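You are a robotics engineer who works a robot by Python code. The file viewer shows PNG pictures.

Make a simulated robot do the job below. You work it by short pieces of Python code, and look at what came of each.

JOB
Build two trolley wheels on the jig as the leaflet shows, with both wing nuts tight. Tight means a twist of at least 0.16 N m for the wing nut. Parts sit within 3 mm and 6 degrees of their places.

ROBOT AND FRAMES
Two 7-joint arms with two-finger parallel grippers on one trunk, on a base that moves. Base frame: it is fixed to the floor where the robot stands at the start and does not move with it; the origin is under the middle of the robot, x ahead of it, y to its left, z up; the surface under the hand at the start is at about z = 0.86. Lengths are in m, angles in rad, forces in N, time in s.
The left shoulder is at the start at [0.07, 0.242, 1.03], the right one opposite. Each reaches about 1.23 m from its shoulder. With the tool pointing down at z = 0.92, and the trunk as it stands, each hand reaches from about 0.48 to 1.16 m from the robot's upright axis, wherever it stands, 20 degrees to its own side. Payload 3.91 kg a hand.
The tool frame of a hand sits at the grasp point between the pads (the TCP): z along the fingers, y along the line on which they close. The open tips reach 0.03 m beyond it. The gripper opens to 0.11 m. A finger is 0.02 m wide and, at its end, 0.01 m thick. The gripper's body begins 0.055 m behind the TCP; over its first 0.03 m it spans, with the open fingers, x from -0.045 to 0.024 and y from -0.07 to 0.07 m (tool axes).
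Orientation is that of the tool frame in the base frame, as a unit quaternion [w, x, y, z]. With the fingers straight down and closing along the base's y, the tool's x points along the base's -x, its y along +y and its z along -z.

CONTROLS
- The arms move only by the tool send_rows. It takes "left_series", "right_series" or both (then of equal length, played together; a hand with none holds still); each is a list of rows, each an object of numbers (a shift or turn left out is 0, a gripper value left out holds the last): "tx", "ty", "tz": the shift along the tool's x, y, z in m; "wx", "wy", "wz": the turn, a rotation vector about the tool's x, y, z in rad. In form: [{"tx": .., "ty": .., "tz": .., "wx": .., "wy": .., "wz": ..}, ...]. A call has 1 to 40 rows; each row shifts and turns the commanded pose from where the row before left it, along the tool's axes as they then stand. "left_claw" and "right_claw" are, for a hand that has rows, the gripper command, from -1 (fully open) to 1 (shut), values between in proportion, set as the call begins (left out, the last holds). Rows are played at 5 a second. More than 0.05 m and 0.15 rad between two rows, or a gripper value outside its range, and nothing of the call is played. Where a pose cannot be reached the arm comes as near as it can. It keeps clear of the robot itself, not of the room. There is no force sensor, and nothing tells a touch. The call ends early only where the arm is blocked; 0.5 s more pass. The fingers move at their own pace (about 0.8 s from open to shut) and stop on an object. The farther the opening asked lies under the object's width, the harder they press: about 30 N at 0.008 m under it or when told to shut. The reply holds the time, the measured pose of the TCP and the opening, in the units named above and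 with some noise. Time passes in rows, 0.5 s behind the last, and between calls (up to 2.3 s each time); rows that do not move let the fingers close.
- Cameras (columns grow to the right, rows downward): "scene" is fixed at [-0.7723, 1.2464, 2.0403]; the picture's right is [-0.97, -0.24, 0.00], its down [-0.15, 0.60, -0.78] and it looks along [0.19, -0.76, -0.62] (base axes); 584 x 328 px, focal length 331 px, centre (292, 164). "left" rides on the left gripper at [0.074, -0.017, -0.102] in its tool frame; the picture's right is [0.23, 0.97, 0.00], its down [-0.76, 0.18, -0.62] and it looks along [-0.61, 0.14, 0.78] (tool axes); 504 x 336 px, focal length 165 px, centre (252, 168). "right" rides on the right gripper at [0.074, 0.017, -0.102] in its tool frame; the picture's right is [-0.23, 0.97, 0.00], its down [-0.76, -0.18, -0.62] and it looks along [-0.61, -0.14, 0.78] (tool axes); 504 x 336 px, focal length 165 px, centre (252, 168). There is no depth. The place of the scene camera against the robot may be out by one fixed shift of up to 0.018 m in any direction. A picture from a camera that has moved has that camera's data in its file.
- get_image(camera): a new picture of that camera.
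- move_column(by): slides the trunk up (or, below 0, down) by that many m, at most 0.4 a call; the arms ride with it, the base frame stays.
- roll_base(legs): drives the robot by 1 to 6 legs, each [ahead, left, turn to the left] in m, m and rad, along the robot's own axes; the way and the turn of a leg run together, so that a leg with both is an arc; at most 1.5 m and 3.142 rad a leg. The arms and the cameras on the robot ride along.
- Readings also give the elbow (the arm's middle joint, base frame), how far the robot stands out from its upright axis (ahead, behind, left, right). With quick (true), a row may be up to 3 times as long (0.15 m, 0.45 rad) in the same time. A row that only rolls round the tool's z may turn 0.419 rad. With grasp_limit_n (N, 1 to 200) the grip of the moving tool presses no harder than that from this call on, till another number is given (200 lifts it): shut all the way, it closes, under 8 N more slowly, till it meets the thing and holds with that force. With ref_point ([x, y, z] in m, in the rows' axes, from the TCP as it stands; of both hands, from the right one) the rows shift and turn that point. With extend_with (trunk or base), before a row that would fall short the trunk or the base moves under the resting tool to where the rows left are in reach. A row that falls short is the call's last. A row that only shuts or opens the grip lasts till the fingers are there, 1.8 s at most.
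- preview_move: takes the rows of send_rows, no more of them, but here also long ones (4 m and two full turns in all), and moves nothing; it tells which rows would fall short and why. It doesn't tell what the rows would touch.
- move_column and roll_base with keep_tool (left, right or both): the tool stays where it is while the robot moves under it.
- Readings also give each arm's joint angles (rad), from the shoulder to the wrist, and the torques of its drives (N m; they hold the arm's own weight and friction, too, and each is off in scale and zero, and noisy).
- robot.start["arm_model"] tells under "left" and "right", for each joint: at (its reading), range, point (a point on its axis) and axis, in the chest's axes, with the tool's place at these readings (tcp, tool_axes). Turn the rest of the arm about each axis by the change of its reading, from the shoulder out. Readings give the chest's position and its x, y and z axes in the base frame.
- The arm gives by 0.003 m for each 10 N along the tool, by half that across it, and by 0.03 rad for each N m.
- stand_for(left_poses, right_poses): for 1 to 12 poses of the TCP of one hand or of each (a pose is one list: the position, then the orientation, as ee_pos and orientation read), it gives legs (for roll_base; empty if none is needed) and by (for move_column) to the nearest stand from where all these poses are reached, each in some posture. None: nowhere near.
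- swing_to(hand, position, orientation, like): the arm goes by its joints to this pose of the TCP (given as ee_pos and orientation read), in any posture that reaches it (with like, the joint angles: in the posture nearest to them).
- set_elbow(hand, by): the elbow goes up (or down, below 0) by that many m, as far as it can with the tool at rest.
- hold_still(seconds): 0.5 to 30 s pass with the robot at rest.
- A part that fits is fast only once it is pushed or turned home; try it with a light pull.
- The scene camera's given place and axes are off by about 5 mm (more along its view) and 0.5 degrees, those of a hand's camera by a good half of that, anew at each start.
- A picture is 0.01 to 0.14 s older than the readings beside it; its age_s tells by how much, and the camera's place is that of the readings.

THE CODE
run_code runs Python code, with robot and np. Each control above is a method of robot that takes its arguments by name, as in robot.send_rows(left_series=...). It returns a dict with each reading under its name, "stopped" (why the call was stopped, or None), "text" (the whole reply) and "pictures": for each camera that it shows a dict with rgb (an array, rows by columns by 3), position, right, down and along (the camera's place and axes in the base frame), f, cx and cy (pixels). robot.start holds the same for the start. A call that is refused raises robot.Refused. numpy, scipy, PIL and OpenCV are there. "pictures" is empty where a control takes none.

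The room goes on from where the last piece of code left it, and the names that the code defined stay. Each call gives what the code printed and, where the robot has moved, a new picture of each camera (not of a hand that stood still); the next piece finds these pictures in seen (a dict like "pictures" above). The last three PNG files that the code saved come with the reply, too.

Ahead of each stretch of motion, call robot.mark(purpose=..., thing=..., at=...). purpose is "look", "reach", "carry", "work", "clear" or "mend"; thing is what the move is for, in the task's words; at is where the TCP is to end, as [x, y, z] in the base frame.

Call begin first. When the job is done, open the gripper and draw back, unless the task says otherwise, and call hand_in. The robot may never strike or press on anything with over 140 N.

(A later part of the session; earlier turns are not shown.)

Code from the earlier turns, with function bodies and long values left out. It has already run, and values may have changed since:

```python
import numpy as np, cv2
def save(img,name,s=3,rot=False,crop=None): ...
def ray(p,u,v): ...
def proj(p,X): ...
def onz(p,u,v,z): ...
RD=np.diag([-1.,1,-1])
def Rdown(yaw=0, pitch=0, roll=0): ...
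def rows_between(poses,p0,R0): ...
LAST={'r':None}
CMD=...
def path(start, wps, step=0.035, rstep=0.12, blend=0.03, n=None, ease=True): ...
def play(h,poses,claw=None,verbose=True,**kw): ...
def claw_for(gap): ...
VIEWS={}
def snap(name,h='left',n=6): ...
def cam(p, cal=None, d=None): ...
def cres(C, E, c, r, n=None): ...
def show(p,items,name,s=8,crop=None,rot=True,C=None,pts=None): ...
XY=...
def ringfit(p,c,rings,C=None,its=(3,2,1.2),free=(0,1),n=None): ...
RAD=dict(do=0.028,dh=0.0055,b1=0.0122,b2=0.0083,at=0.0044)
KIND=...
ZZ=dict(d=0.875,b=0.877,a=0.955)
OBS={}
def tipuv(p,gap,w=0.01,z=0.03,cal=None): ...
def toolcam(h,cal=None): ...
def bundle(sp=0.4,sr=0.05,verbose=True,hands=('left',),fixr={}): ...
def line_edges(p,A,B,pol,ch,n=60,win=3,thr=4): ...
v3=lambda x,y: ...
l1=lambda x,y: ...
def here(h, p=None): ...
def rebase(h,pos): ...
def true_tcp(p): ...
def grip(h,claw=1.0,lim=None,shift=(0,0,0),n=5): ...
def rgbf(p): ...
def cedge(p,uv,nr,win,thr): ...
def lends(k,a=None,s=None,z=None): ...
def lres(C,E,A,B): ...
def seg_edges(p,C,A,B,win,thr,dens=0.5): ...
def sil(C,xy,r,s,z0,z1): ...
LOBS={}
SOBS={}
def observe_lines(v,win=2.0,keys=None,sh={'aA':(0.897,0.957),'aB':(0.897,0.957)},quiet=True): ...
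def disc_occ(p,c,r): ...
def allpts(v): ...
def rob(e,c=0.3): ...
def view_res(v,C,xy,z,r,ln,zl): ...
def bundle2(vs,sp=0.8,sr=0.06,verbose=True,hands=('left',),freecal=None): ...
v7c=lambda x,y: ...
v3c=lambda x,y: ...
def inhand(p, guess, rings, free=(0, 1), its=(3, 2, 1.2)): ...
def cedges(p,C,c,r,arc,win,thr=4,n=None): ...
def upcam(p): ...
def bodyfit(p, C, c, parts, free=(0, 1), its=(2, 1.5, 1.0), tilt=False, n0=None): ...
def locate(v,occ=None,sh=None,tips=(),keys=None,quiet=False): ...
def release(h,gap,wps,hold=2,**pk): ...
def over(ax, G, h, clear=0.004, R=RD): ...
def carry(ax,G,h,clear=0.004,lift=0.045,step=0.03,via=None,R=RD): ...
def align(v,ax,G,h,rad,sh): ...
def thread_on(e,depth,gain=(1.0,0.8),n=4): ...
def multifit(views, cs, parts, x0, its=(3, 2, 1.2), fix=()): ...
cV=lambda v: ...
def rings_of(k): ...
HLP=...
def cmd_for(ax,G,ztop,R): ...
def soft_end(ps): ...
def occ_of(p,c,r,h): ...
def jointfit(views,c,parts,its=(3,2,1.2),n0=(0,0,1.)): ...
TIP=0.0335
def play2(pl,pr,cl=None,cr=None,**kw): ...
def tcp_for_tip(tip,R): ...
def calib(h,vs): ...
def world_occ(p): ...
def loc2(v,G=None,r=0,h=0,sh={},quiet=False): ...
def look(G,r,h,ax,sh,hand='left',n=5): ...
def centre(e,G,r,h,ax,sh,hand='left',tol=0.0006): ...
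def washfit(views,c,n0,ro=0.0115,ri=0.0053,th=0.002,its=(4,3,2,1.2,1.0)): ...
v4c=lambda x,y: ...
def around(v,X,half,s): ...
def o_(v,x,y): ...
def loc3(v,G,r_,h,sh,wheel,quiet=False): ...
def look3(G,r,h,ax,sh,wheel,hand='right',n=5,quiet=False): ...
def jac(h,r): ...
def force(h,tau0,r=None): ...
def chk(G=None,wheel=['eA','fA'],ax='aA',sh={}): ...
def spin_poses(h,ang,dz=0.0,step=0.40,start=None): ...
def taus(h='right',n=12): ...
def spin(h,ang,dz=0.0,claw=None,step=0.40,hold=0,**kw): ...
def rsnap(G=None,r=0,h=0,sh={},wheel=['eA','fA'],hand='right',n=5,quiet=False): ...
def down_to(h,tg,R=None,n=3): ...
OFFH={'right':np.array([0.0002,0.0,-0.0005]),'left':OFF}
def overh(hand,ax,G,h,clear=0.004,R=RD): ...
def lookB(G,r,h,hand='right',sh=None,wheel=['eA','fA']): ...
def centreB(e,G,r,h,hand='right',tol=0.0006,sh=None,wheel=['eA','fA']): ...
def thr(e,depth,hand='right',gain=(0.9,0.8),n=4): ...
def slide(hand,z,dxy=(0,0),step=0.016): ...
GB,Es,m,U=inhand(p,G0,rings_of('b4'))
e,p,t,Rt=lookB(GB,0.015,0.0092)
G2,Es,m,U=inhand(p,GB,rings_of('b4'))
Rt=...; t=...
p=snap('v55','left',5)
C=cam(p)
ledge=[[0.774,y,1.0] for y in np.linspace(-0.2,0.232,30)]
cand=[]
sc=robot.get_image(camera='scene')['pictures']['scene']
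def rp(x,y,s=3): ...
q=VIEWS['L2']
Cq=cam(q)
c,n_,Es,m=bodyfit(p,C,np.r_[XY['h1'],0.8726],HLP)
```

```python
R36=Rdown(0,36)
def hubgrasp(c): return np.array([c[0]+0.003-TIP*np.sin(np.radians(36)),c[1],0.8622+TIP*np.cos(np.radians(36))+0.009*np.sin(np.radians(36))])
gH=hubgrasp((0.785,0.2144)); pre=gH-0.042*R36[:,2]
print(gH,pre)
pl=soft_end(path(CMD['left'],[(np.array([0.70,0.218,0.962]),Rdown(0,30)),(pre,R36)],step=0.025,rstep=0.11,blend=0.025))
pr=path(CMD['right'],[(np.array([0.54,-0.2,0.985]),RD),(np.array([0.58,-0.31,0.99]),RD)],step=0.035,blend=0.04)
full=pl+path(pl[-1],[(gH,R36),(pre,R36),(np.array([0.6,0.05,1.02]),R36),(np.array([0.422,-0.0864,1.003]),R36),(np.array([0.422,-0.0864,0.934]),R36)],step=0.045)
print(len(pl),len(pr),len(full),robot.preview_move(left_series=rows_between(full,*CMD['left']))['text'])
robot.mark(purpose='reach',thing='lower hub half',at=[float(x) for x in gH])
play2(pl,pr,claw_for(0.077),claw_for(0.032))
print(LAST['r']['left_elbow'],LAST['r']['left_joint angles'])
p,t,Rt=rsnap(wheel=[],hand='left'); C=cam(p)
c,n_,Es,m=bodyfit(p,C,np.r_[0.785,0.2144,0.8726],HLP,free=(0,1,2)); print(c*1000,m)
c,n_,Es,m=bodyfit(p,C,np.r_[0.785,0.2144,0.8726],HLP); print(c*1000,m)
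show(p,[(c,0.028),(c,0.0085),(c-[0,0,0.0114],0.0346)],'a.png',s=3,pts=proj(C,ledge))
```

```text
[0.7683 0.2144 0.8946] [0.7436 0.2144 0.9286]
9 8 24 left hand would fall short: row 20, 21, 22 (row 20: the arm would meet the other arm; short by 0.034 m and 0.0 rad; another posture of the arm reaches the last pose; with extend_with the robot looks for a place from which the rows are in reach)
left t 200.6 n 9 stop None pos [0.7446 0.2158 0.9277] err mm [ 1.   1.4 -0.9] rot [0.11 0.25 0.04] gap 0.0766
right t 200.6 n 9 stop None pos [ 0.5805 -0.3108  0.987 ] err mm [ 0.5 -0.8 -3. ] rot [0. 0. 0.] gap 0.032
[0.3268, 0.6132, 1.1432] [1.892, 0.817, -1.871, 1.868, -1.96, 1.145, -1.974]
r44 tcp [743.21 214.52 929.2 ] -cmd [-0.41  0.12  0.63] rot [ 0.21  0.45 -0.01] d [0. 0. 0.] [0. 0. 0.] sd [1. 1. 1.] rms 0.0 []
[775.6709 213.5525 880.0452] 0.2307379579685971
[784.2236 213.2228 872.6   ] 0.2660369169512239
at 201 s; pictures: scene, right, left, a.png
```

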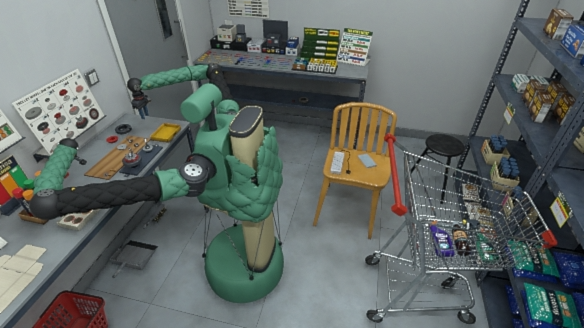

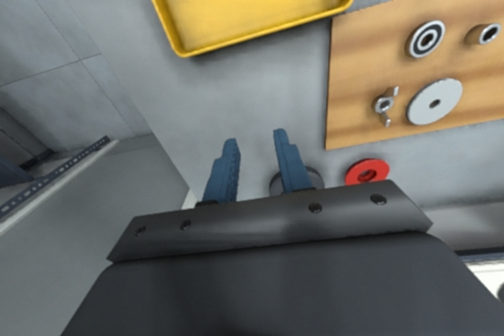

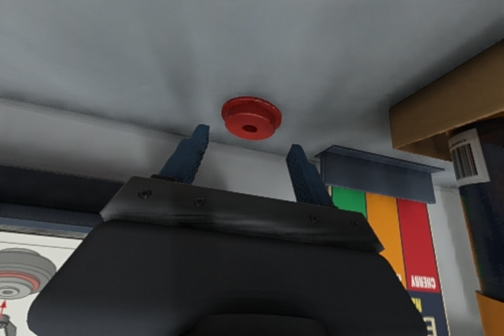

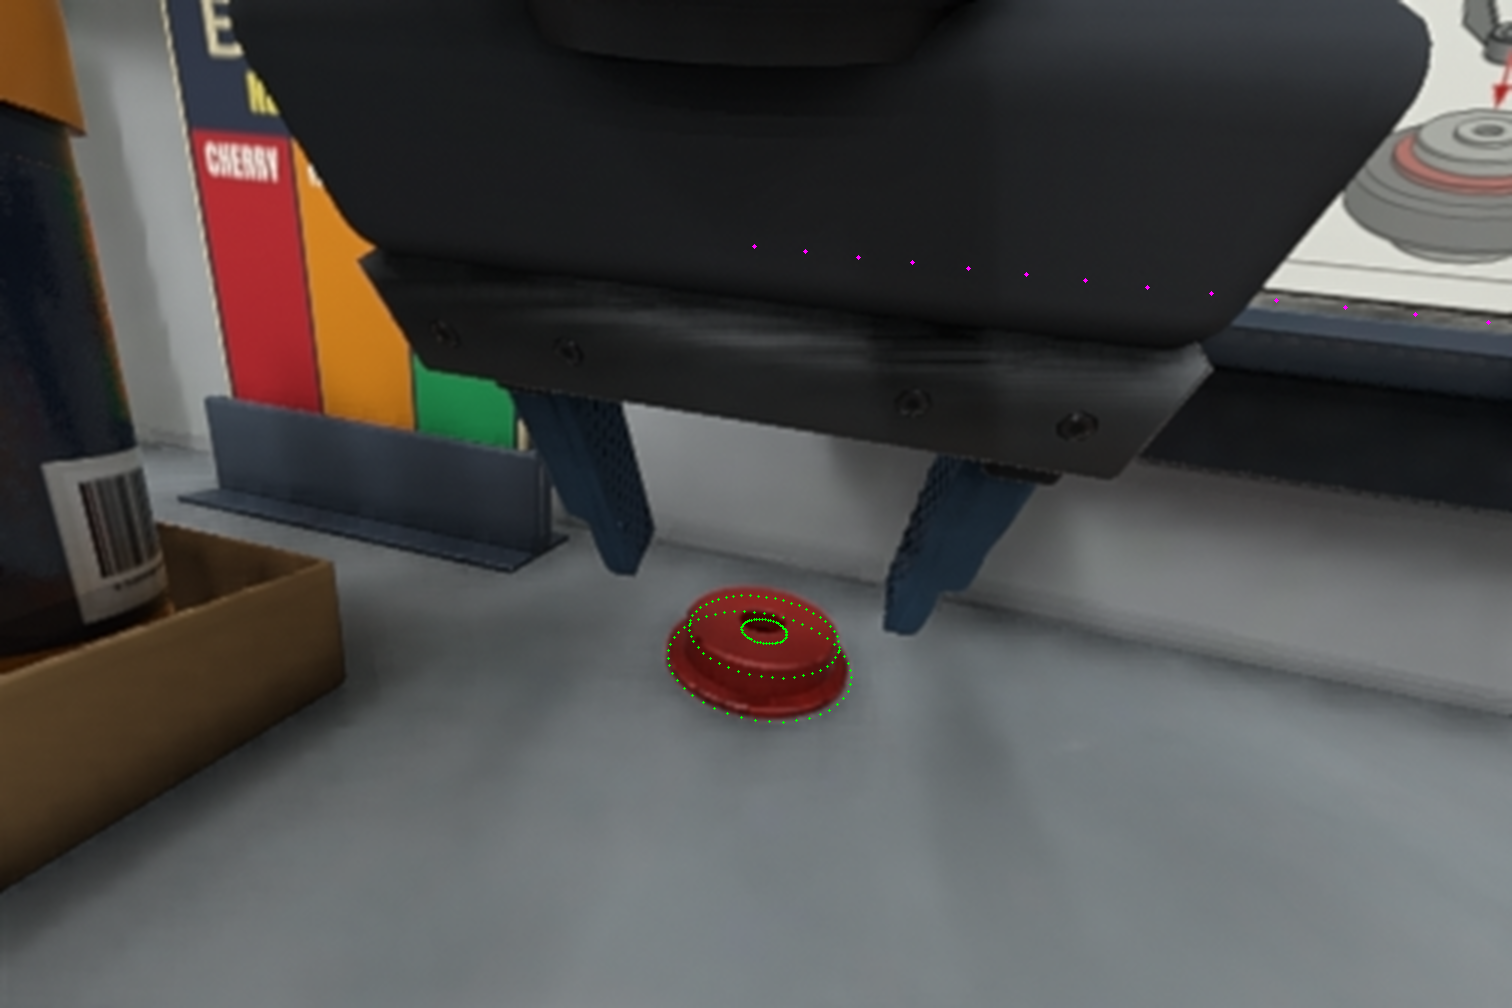

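```python
p44=VIEWS['r44']; C44=cam(p44); C55=cam(VIEWS['v55'])
save(p44['rgb'],'a.png',s=12,rot=True,crop=(210,85,295,150))
# ledge edges: rays in the x-z plane
def xz(C,u,v):
    o,d=ray(C,u,v); return o[[0,2]],d[[0,2]]/np.linalg.norm(d[[0,2]])
def inter(a,b):
    s=np.linalg.solve(np.c_[a[1],-b[1]],b[0]-a[0]); return a[0]+s[0]*a[1]
col=p44['rgb'][195:235,20].astype(int); print([(195+i,tuple(c)) for i,c in enumerate(col)])
q=VIEWS['v55']; col=q['rgb'][190:212,20].astype(int); print([(190+i,tuple(c)) for i,c in enumerate(col)])
save(np.hstack([p44['rgb'][160:250,0:80],q['rgb'][160:250,0:80]]),'b.png',s=9,rot=True)
```

```text
[(195, (np.int64(15), np.int64(18), np.int64(19))), (196, (np.int64(14), np.int64(16), np.int64(17))), (197, (np.int64(11), np.int64(14), np.int64(15))), (198, (np.int64(11), np.int64(13), np.int64(15))), (199, (np.int64(11), np.int64(13), np.int64(15))), (200, (np.int64(11), np.int64(13), np.int64(15))), (201, (np.int64(12), np.int64(14), np.int64(16))), (202, (np.int64(10), np.int64(11), np.int64(13))), (203, (np.int64(6), np.int64(9), np.int64(11))), (204, (np.int64(11), np.int64(15), np.int64(17))), (205, (np.int64(18), np.int64(22), np.int64(26))), (206, (np.int64(24), np.int64(29), np.int64(34))), (207, (np.int64(27), np.int64(32), np.int64(37))), (208, (np.int64(29), np.int64(34), np.int64(39))), (209, (np.int64(30), np.int64(35), np.int64(40))), (210, (np.int64(30), np.int64(35), np.int64(40))), (211, (np.int64(33), np.int64(37), np.int64(42))), (212, (np.int64(36), np.int64(40), np.int64(44))), (213, (np.int64(37), np.int64(40), np.int64(45))), (214, (np.int64(39), np.int64(41), np.int64(46))), (215, (np.int64(43), np.int64(46), np.int64(49))), (216, (np.int64(46), np.int64(48), np.int64(52))), (217, (np.int64(44), np.int64(46), np.int64(51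))), (218, (np.int64(35), np.int64(39), np.int64(45))), (219, (np.int64(55), np.int64(61), np.int64(69))), (220, (np.int64(68), np.int64(75), np.int64(85))), (221, (np.int64(67), np.int64(75), np.int64(86))), (222, (np.int64(66), np.int64(74), np.int64(85))), (223, (np.int64(67), np.int64(74), np.int64(85))), (224, (np.int64(66), np.int64(73), np.int64(84))), (225, (np.int64(69), np.int64(76), np.int64(86))), (226, (np.int64(87), np.int64(92), np.int64(98))), (227, (np.int64(100), np.int64(103), np.int64(104))), (228, (np.int64(93), np.int64(95), np.int64(91))), (229, (np.int64(94), np.int64(94), np.int64(90))), (230, (np.int64(100), np.int64(99), np.int64(94))), (231, (np.int64(89), np.int64(87), np.int64(83))), (232, (np.int64(48), np.int64(47), np.int64(42))), (233, (np.int64(114), np.int64(114), np.int64(108))), (234, (np.int64(211), np.int64(212), np.int64(204)))]
[(190, (np.int64(112), np.int64(114), np.int64(115))), (191, (np.int64(107), np.int64(110), np.int64(111))), (192, (np.int64(103), np.int64(105), np.int64(106))), (193, (np.int64(100), np.int64(102), np.int64(103))), (194, (np.int64(96), np.int64(99), np.int64(99))), (195, (np.int64(95), np.int64(97), np.int64(98))), (196, (np.int64(94), np.int64(95), np.int64(97))), (197, (np.int64(90), np.int64(92), np.int64(96))), (198, (np.int64(72), np.int64(76), np.int64(82))), (199, (np.int64(66), np.int64(72), np.int64(81))), (200, (np.int64(68), np.int64(75), np.int64(85))), (201, (np.int64(71), np.int64(78), np.int64(88))), (202, (np.int64(57), np.int64(63), np.int64(69))), (203, (np.int64(70), np.int64(73), np.int64(74))), (204, (np.int64(128), np.int64(129), np.int64(125))), (205, (np.int64(162), np.int64(162), np.int64(155))), (206, (np.int64(180), np.int64(180), np.int64(171))), (207, (np.int64(209), np.int64(210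), np.int64(201))), (208, (np.int64(217), np.int64(217), np.int64(208))), (209, (np.int64(219), np.int64(220), np.int64(211))), (210, (np.int64(221), np.int64(221), np.int64(212))), (211, (np.int64(206), np.int64(206), np.int64(196)))]
at 201 s; pictures: a.png, b.png
```

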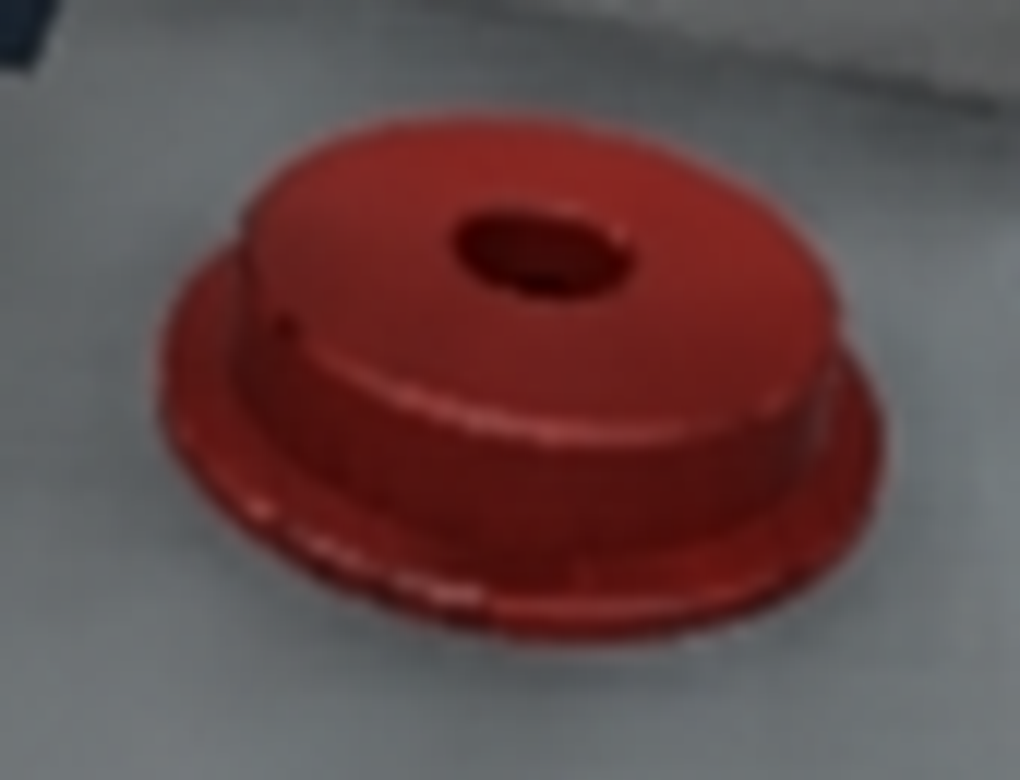

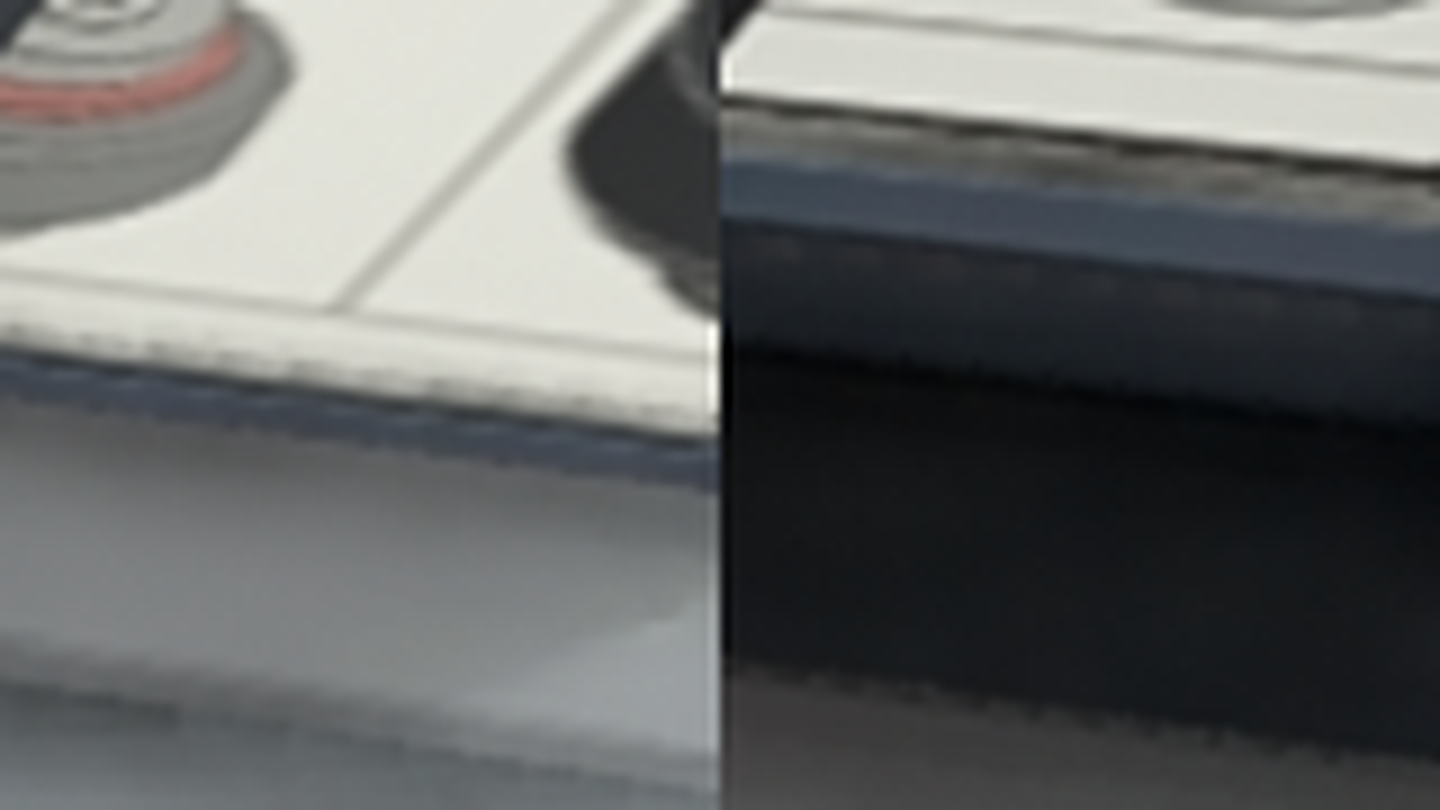

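```python
lo=inter(xz(C44,20.5,219.2),xz(C55,20.5,198.0)); hi=inter(xz(C44,20.5,226.7),xz(C55,20.5,202.0)); print(lo,hi)
hole=(295-545/12,150-253/12); X=onz(C44,*hole,0.8726); print('hole',X)
c,n_,Es,m=bodyfit(p44,C44,X,HLP,its=(1.5,1.2,1.0)); print(c*1000,m,[len(E) for E in Es])
c3,n_,Es,m=bodyfit(p44,C44,c,HLP,its=(1.5,1.2,1.0),free=(0,1,2)); print(c3*1000,m,[len(E) for E in Es])
show(p44,[(c,0.028),(c,0.0085),(c-[0,0,0.0114],0.0346),(c-[0,0,0.0152],0.0346)],'a.png',s=12,crop=(210,85,295,150))
cj,nj,ob=jointfit(['r44','v55'],c,{'r44':HLP,'v55':HLP},its=(2,1.5,1.0))
for th in (36,40):
    s_,c_=np.sin(np.radians(th)),np.cos(np.radians(th)); g=np.array([c[0]+0.003-TIP*s_,0.8622+TIP*c_+0.009*s_]); d=lo-g; print(th,g,'f',d[0]*c_+d[1]*s_,'u',-d[0]*s_+d[1]*c_)
```

```text
[0.774 0.993] [0.7743 0.998 ]
hole [0.7912 0.2149 0.8726]
[789.9216 214.7135 872.6   ] 0.3159232156361777 [59, 46, 66]
[787.3836 214.8033 874.5338] 0.0966977545855669 [60, 46, 72]
centre [786.3248 214.737  875.2379] tilt deg [ 0.7112 -0.1957] med 0.10351048212674646
36 [0.7732 0.8946] f 0.05845089554297279 u 0.07920638850734327
40 [0.7714 0.8936] f 0.06585231882534148 u 0.07447530479711724
at 201 s; pictures: a.png
```

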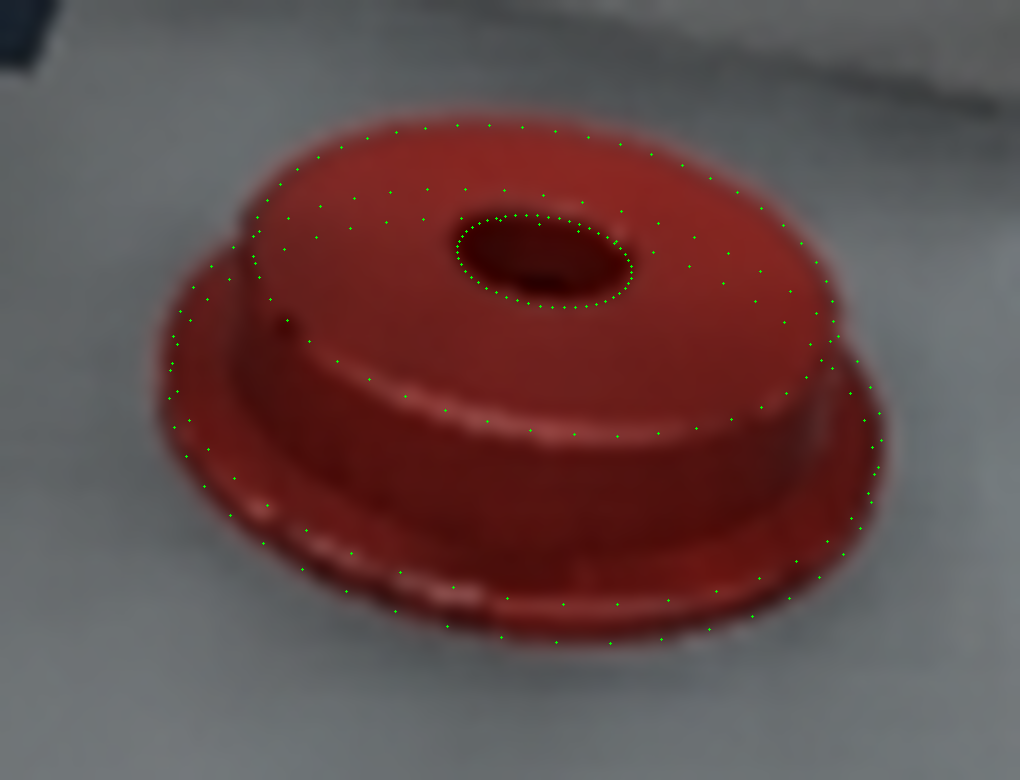

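```python
c0,R0=CMD['left']; tg=c0+[0.0275,0.0003,-0.032]
play('left',[(c0+(tg-c0)*f,R36) for f in (0.3,0.65,0.9,1.0)])
p,t,Rt=rsnap(wheel=[],hand='left'); C=cam(p)
g=t+np.array([0.0167,0,-0.0227])
c,n_,Es,m=bodyfit(p,C,g,HLP,its=(4,3,2,1.5,1.0),free=(0,1)); c,n_,Es,m=bodyfit(p,C,c,HLP,its=(2,1.5,1.0),free=(0,1,2)); print(c*1000,m,'rel',(c-t)*1000, LAST['r']['left_joint torques'])
show(p,[(c,0.028),(c,0.0085),(c-[0,0,0.0114],0.0346),(c-[0,0,0.0152],0.0346)],'a.png',s=9,crop=(185,95,320,185))
```

```text
left t 202.3 n 4 stop None pos [0.7698 0.2151 0.8948] err mm [-1.3  0.4 -1.8] rot [0.11 0.25 0.04] gap 0.0766
r45 tcp [770.16 214.54 897.36] -cmd [-0.96 -0.16  0.79] rot [ 0.12  0.41 -0.07] d [0. 0. 0.] [0. 0. 0.] sd [1. 1. 1.] rms 0.0 []
[786.8004 214.13   875.4048] 0.09752301732666277 rel [ 16.6386  -0.412  -21.9588] [48.81, -6.1, 16.3, -2.26, -0.27, 0.08, 0.1]
at 202 s; pictures: scene, left, a.png
```

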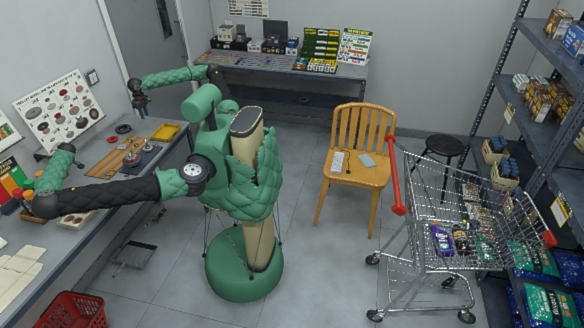

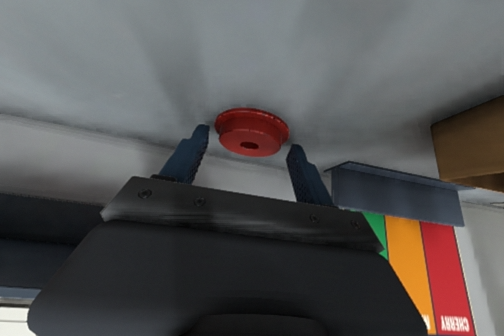

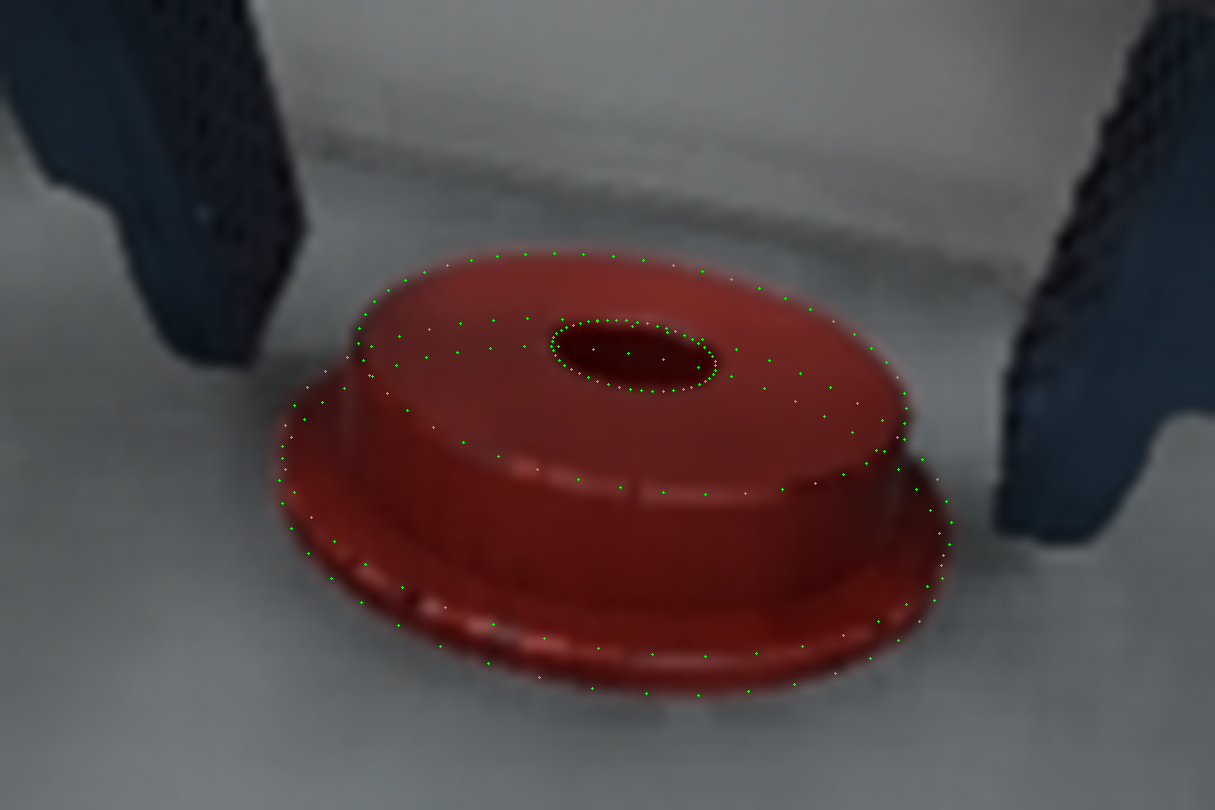

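```python
grip('left',1.0,25,n=4)
p,t,Rt=rsnap(wheel=[],hand='left'); C=cam(p)
c,n_,Es,m=bodyfit(p,C,t+np.array([0.0166,0,-0.022]),HLP,its=(2,1.5,1.0),free=(0,1,2)); print(c*1000,m,'rel',(c-t)*1000, LAST['r']['left_joint torques'])
c2,n2,Es,m=bodyfit(p,C,c,HLP,its=(1.5,1.0),free=(0,1,2),tilt=True); print(c2*1000,np.degrees(n2[:2]),m)
GH=RD@Rt.T@(c-t); print(GH*1000)
show(p,[(c,0.028),(c,0.0085),(c-[0,0,0.0114],0.0346),(c-[0,0,0.0152],0.0346)],'a.png',s=9,crop=(185,95,320,185))
tgH=overh('left','aB',GH,0.0152,0.005,R36); print(tgH)
c0=CMD['left'][0]
wps=[(c0+[-0.012,0,0.014],R36),(c0+[-0.05,-0.004,0.045],R36),(np.array([0.58,0.05,1.0]),R36),(tgH+[0.028,0.02,0.014],R36),(tgH,R36)]
psH=soft_end(path(CMD['left'],wps,step=0.034,blend=0.03))
print(len(psH),robot.preview_move(left_series=rows_between(psH+[(tgH-[0,0,0.07],R36)],*CMD['left']))['text'])
```

```text
left t 204.1 n 4 stop None pos [0.7694 0.2147 0.8949] err mm [-1.7  0.  -1.7] rot [0.18 0.25 0.18] gap 0.0561
r46 tcp [770.15 214.93 896.91] -cmd [-0.97  0.23  0.34] rot [ 0.23  0.55 -0.01] d [0. 0. 0.] [0. 0. 0.] sd [1. 1. 1.] rms 0.0 []
[787.5638 215.6004 874.4778] 0.12925169979135281 rel [ 17.4153   0.6672 -22.4286] [47.06, -6.66, 15.59, -2.04, -0.01, 0.02, -0.01]
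[787.1298 215.5369 874.7352] [ 0.3373 -0.2139] 0.11308392700298889
[  1.1747   0.5803 -28.3736]
[ 0.4116 -0.0874  1.0016]
18 every row is in reach
at 204 s; pictures: scene, left, a.png
```

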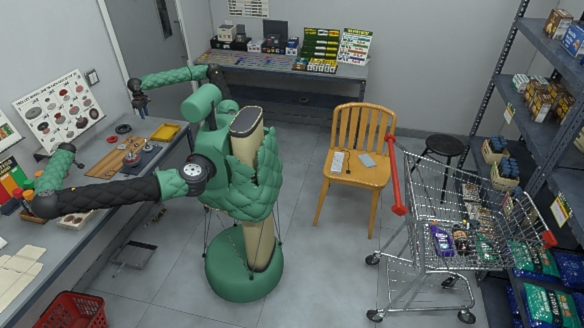

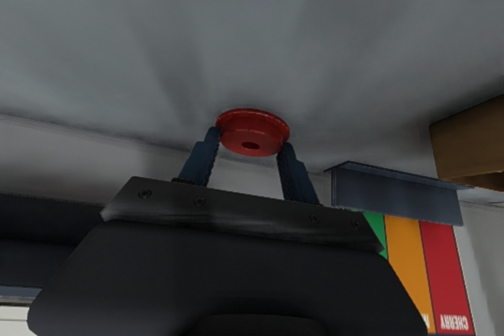

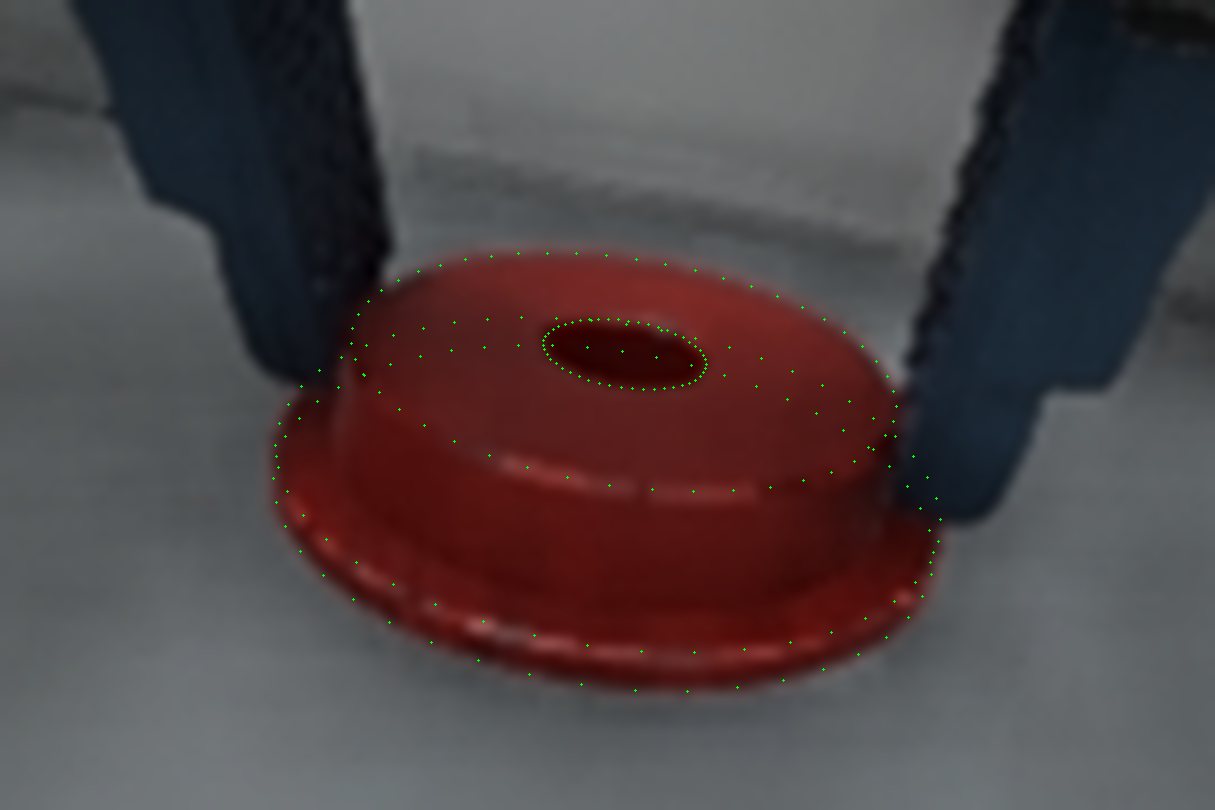

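```python
def overh(hand,ax,G,h,clear=0.004,R=RD): return np.r_[XY[ax],ZZ['a']+clear+h]-R@RD@G-OFFH[hand]
GH=RD@Rt.T@np.array([0.0171,0.0006,-0.0222]); OFFH['left']=np.array([0.0005,0.0003,-0.0005])
tgH=overh('left','aB',GH,0.0152,0.005,R36); print(tgH)
wps=[(c0+[-0.012,0,0.014],R36),(c0+[-0.05,-0.004,0.045],R36),(np.array([0.58,0.05,1.005]),R36),(tgH+[0.028,0.02,0.012],R36),(tgH,R36)]
psH=soft_end(path(CMD['left'],wps,step=0.034,blend=0.03))
robot.mark(purpose='carry',thing='lower hub half',at=[0.421,-0.087,0.935])
play('left',psH)
e,p,t,Rt=lookB(GH,0.035,0.0152,'left'); C=cam(p)
c,n_,Es,m=bodyfit(p,C,t+Rt@RD@GH,HLP,its=(2,1.5,1.0),free=(0,1,2),tilt=True); print('rel',(c-t)*1000,np.degrees(n_[:2]),m)
show(p,[(c,0.028),(c,0.0085),(np.r_[XY['aB'],0.9053],0.015),(np.r_[XY['aB'],0.895],0.0278),(np.r_[XY['aB'],ZZ['a']],0.0044)],'a.png',s=6,crop=(170,20,340,185))
```

```text
[ 0.4216 -0.0872  1.0051]
left t 208.6 n 17 stop None pos [ 0.422  -0.0865  1.0061] err mm [0.4 0.7 1. ] rot [0.22 0.11 0.07] gap 0.0561
r47 tcp [ 420.52  -86.24 1005.56] -cmd [-1.07  0.98  0.46] rot [ 0.09  0.33 -0.09] d [-2.1   2.09 -1.46] [-0.19 -0.02  0.  ] sd [0.21 0.23 0.2 ] rms 0.53 ['eA', 'fA', 'pf', 'pr', 'bf', 'bl', 'br', 'aB', 'aB']
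r47 hole-axle [-1.69  0.68  5.86] [41.14, 0.44, 12.36, -5.75, -0.37, 0.49, 0.09]
rel [ 17.0821   0.4905 -22.0914] [0.0778 0.0382] 0.12946354102083737
at 209 s; pictures: scene, left, a.png
```

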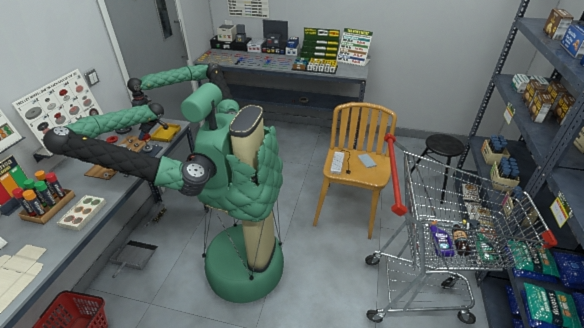

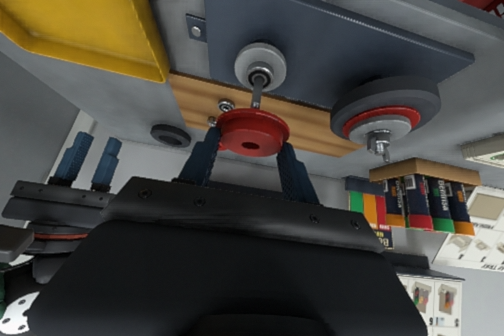

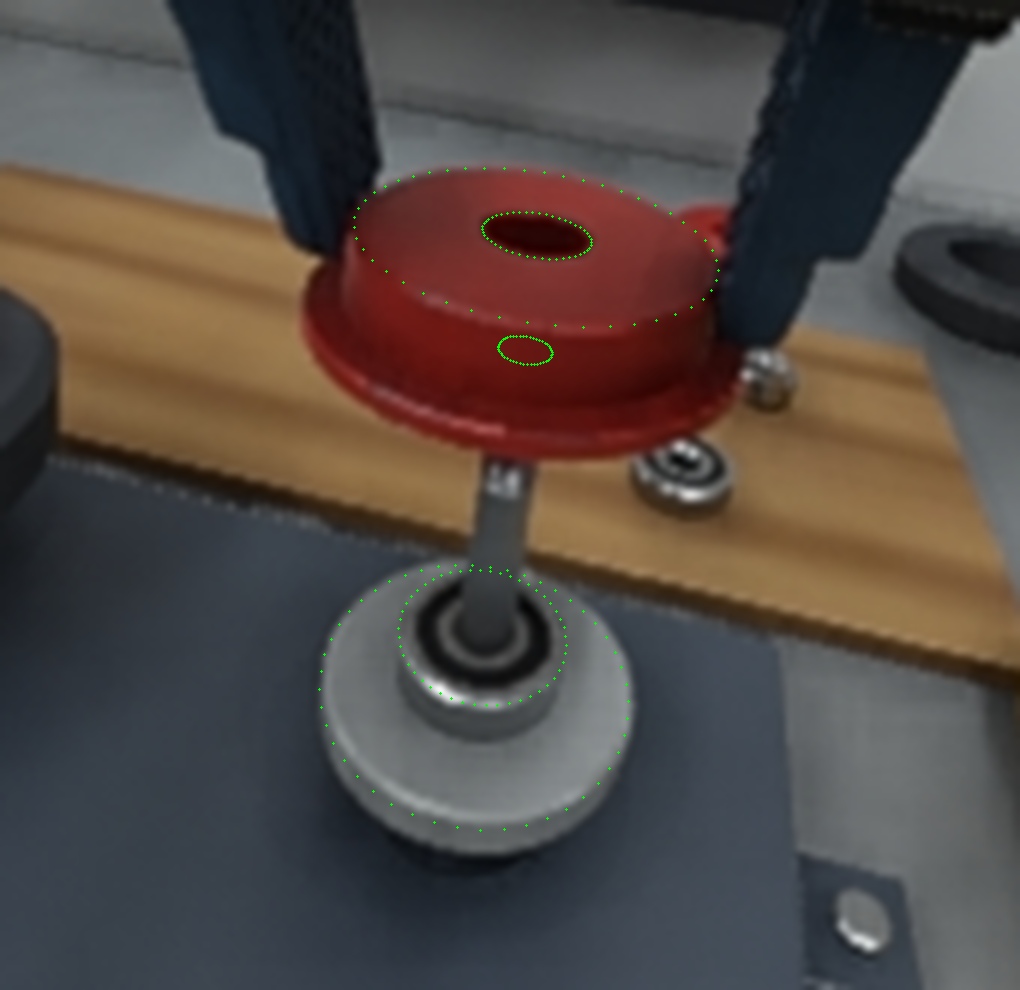

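```python
c0,R0=CMD['left']
ps=[(c0+[0.0014,-0.0005,-0.004],R36)]+soft_end(path((c0+[0.0014,-0.0005,-0.004],R36),[(c0+[0.0016,-0.0006,-0.0605],R36)],step=0.016))
play('left',ps)
e,p,t,Rt=lookB(GH,0.035,0.0152,'left',sh={'aB':(0.925,0.957)}); C=cam(p)
c,n_,Es,m=bodyfit(p,C,t+Rt@RD@GH,[HLP[0],HLP[2]],its=(2,1.5,1.0),free=(0,1,2)); print('rel',(c-t)*1000,c*1000,m)
X=np.r_[XY['aB'],ZZ['a']]
show(p,[(c,0.028),(c,0.0085),(np.r_[XY['aB'],c[2]],0.0047),(np.r_[XY['aB'],0.895],0.0278),(X,0.0044)],'a.png',s=7,crop=(180,80,330,215))
ct,n_,Es,m=bodyfit(p,C,X,[(0.0042,0,(0,180))],free=(1,2)); print('tip',ct*1000,m)
```

```text
left t 210.2 n 7 stop None pos [ 0.4249 -0.0856  0.9441] err mm [ 1.7  2.2 -0.5] rot [ 0.22 -0.    0.07] gap 0.0561
r48 tcp [421.96 -84.72 944.65] -cmd [-1.23  3.09  0.04] rot [-0.06  0.41 -0.04] d [-2.09  0.8  -0.75] [-0.34  0.08  0.17] sd [0.24 0.21 0.22] rms 0.69 ['u2', 'eA', 'fA', 'pf', 'pl', 'pr', 'bf', 'br', 'aB', 'aB']
r48 hole-axle [ -0.29   2.16 -55.08] [42.01, -0.19, 12.36, -4.68, -0.31, 0.46, 0.08]
rel [ 16.3793   0.1057 -21.9039] [438.3416 -84.6133 922.742 ] 0.1751814406350051
tip [439.4    -86.3262 962.2911] 0.13510797552371548
at 210 s; pictures: scene, left, a.png
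```

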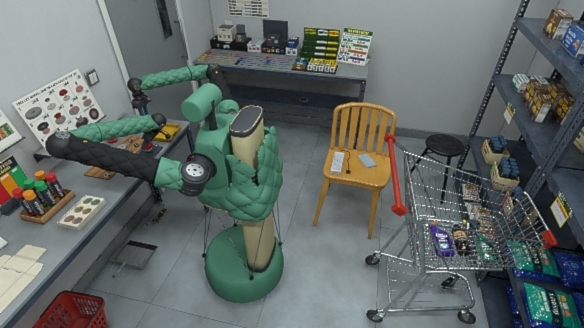

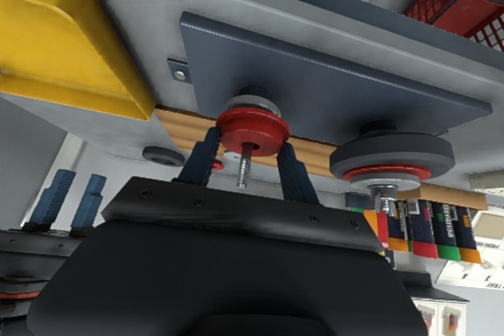

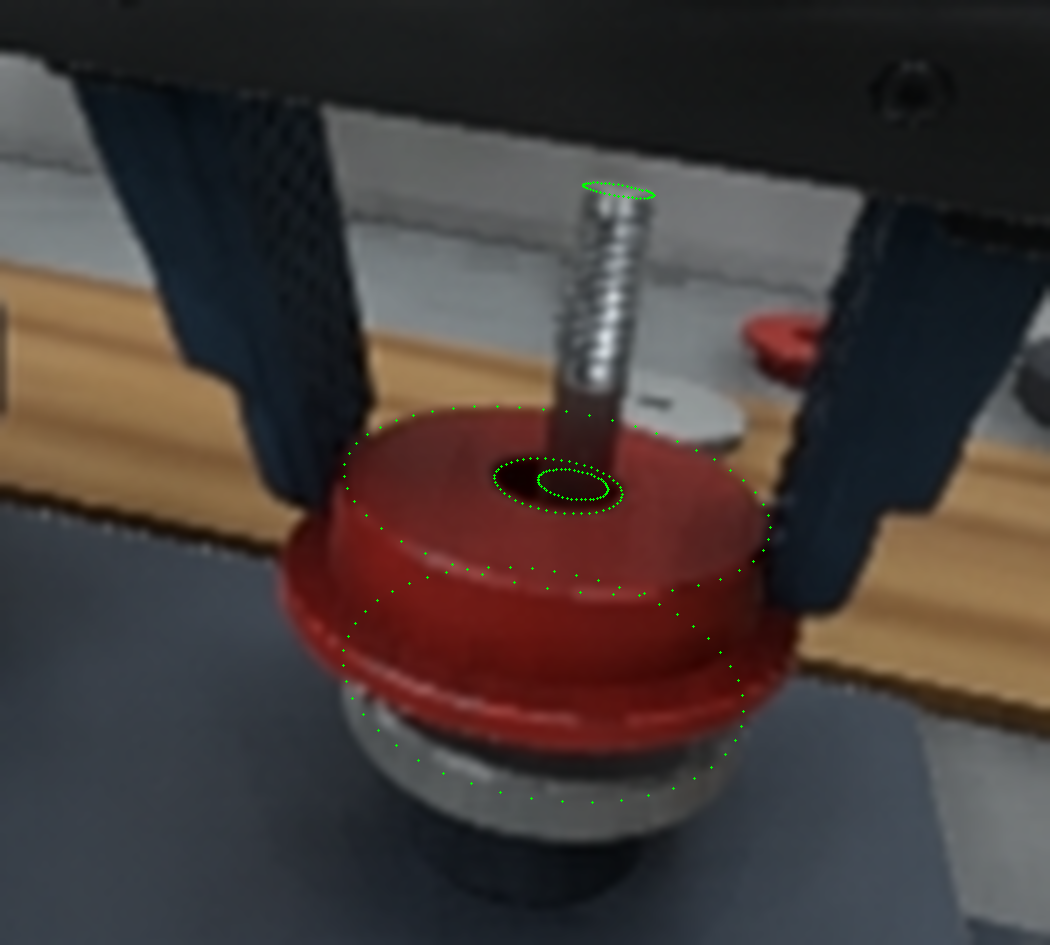

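```python
c0,R0=CMD['left']
play('left',[(c0+[0.0005,-0.002,-0.0003],R36)]*2)
e,p,t,Rt=lookB(GH,0.035,0.0152,'left',sh={'aB':(0.925,0.957)}); C=cam(p)
c,n_,Es,m=bodyfit(p,C,t+Rt@RD@GH,[HLP[0],HLP[2]],its=(2,1.5,1.0),free=(0,1)); print('rel',(c-t)*1000,c*1000,m)
X=np.r_[XY['aB'],ZZ['a']]
ct,n_,Es,m=bodyfit(p,C,X,[(0.0042,0,(0,180))],free=(1,2)); print('tip',ct*1000,m)
show(p,[(c,0.028),(c,0.0085),(np.r_[XY['aB'],c[2]],0.0047),(np.r_[XY['aB'],0.895],0.0278),(np.r_[XY['aB'],0.8878],0.0278),(X,0.0044)],'a.png',s=7,crop=(180,80,330,215))
```

```text
left t 210.7 n 2 stop None pos [ 0.4247 -0.0877  0.9429] err mm [ 1.   2.1 -1.4] rot [ 0.25  0.11 -0.04] gap 0.0558
r49 tcp [424.39 -87.49 943.88] -cmd [ 0.7   2.33 -0.42] rot [0.38 0.5  0.01] d [-0.79  0.83 -1.25] [0.02 0.11 0.11] sd [0.31 0.28 0.21] rms 0.79 ['u2', 'eA', 'fA', 'pf', 'pr', 'bf', 'br', 'aB']
r49 hole-axle [  2.11  -0.43 -55.86] [41.73, 0.11, 12.46, -4.37, -0.27, 0.56, 0.03]
rel [ 16.9413   0.4967 -22.1849] [441.3303 -86.9913 921.6989] 0.20750870092677454
tip [439.4    -87.3691 962.5894] 0.14860902967656686
at 211 s; pictures: scene, a.png
```

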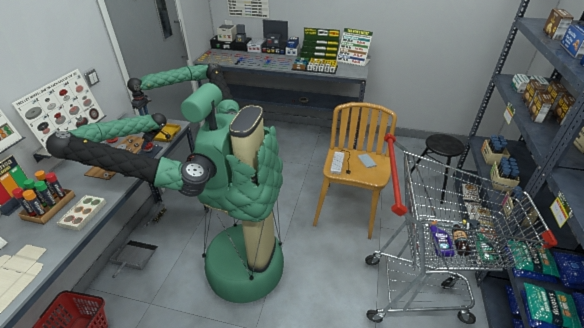

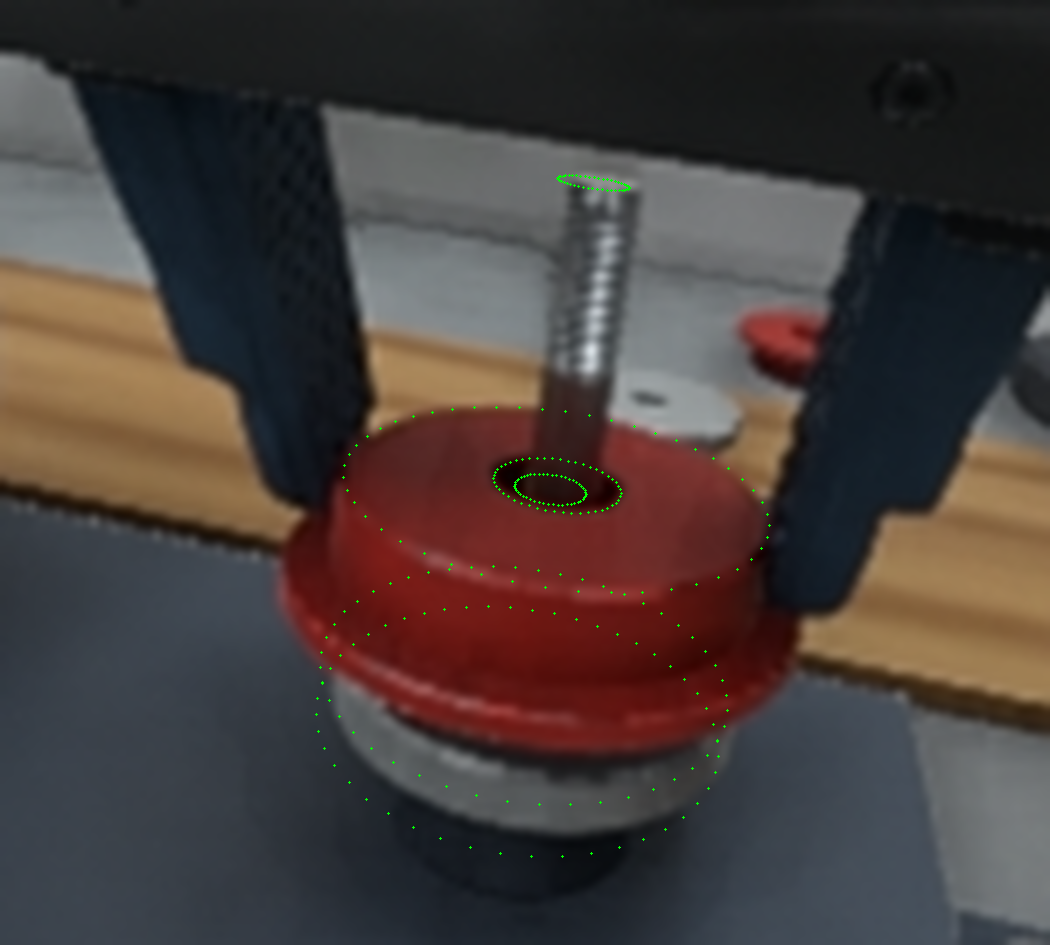

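```python
def resid(v):
    C=cam(VIEWS[v]); out={}
    for (vv,k),Es in OBS.items():
        if vv==v: out[k]=[(len(E),float(np.median(cres(C,E,np.r_[XY[k],ZZ[k[0]]],RAD[g[0]])).round(2)),float(np.std(cres(C,E,np.r_[XY[k],ZZ[k[0]]],RAD[g[0]])).round(2))) for E,g in zip(Es,KIND[k[0]]) if len(E)]
    for (vv,k),E in LOBS.items():
        if vv==v: r=lres(C,E,*lends(k)); out[k]=(len(E),float(np.median(r).round(2)),float(np.std(r).round(2)))
    for (vv,k,s),E in SOBS.items():
        if vv==v: r=lres(C,E,*sil(C,XY[k],RAD['sh'],s,0.9,0.95)); out[k,s]=(len(E),float(np.median(r).round(2)))
    print(v,out)
for v in('r47','r48','r49'): resid(v)
p=VIEWS['r49']; pts=[E for (vv,k),E in LOBS.items() if vv=='r49']+[E for (vv,k),Es in OBS.items() if vv=='r49' for E in Es if len(E)]
show(p,[(np.r_[XY['eA'],ZZ['e']],RAD['ed']),(np.r_[XY['fA'],ZZ['f']],RAD['fr'])],'a.png',s=4,crop=(120,0,504,230),pts=np.concatenate(pts))
```

```text
r47 {'eA': [(134, 0.04, 0.33)], 'fA': [(108, 0.45, 0.31)], 'pf': (15, 0.09, 0.31), 'pr': (35, -0.31, 0.16), 'bf': (28, -0.15, 0.19), 'bl': (15, 0.09, 0.16), 'br': (24, 0.04, 0.21), ('aB', -1): (25, 0.34), ('aB', 1): (23, 0.09)}
r48 {'u2': [(19, -0.13, 0.25), (16, 0.01, 0.23)], 'eA': [(146, 0.23, 0.28)], 'fA': [(82, 0.48, 0.34)], 'pf': (19, 0.8, 0.15), 'pl': (11, -0.12, 0.24), 'pr': (32, -0.25, 0.22), 'bf': (24, -0.68, 0.21), 'br': (22, 0.15, 0.26), ('aB', -1): (21, 0.16), ('aB', 1): (14, 0.04)}
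r49 {'u2': [(21, -0.06, 0.23), (17, -0.12, 0.14)], 'eA': [(46, -0.3, 0.47)], 'fA': [(74, 0.59, 0.45)], 'pf': (11, 0.4, 0.12), 'pr': (32, 0.06, 0.26), 'bf': (29, -0.28, 0.51), 'br': (22, -0.07, 0.23), ('aB', -1): (11, -1.03)}
at 211 s; pictures: a.png
```

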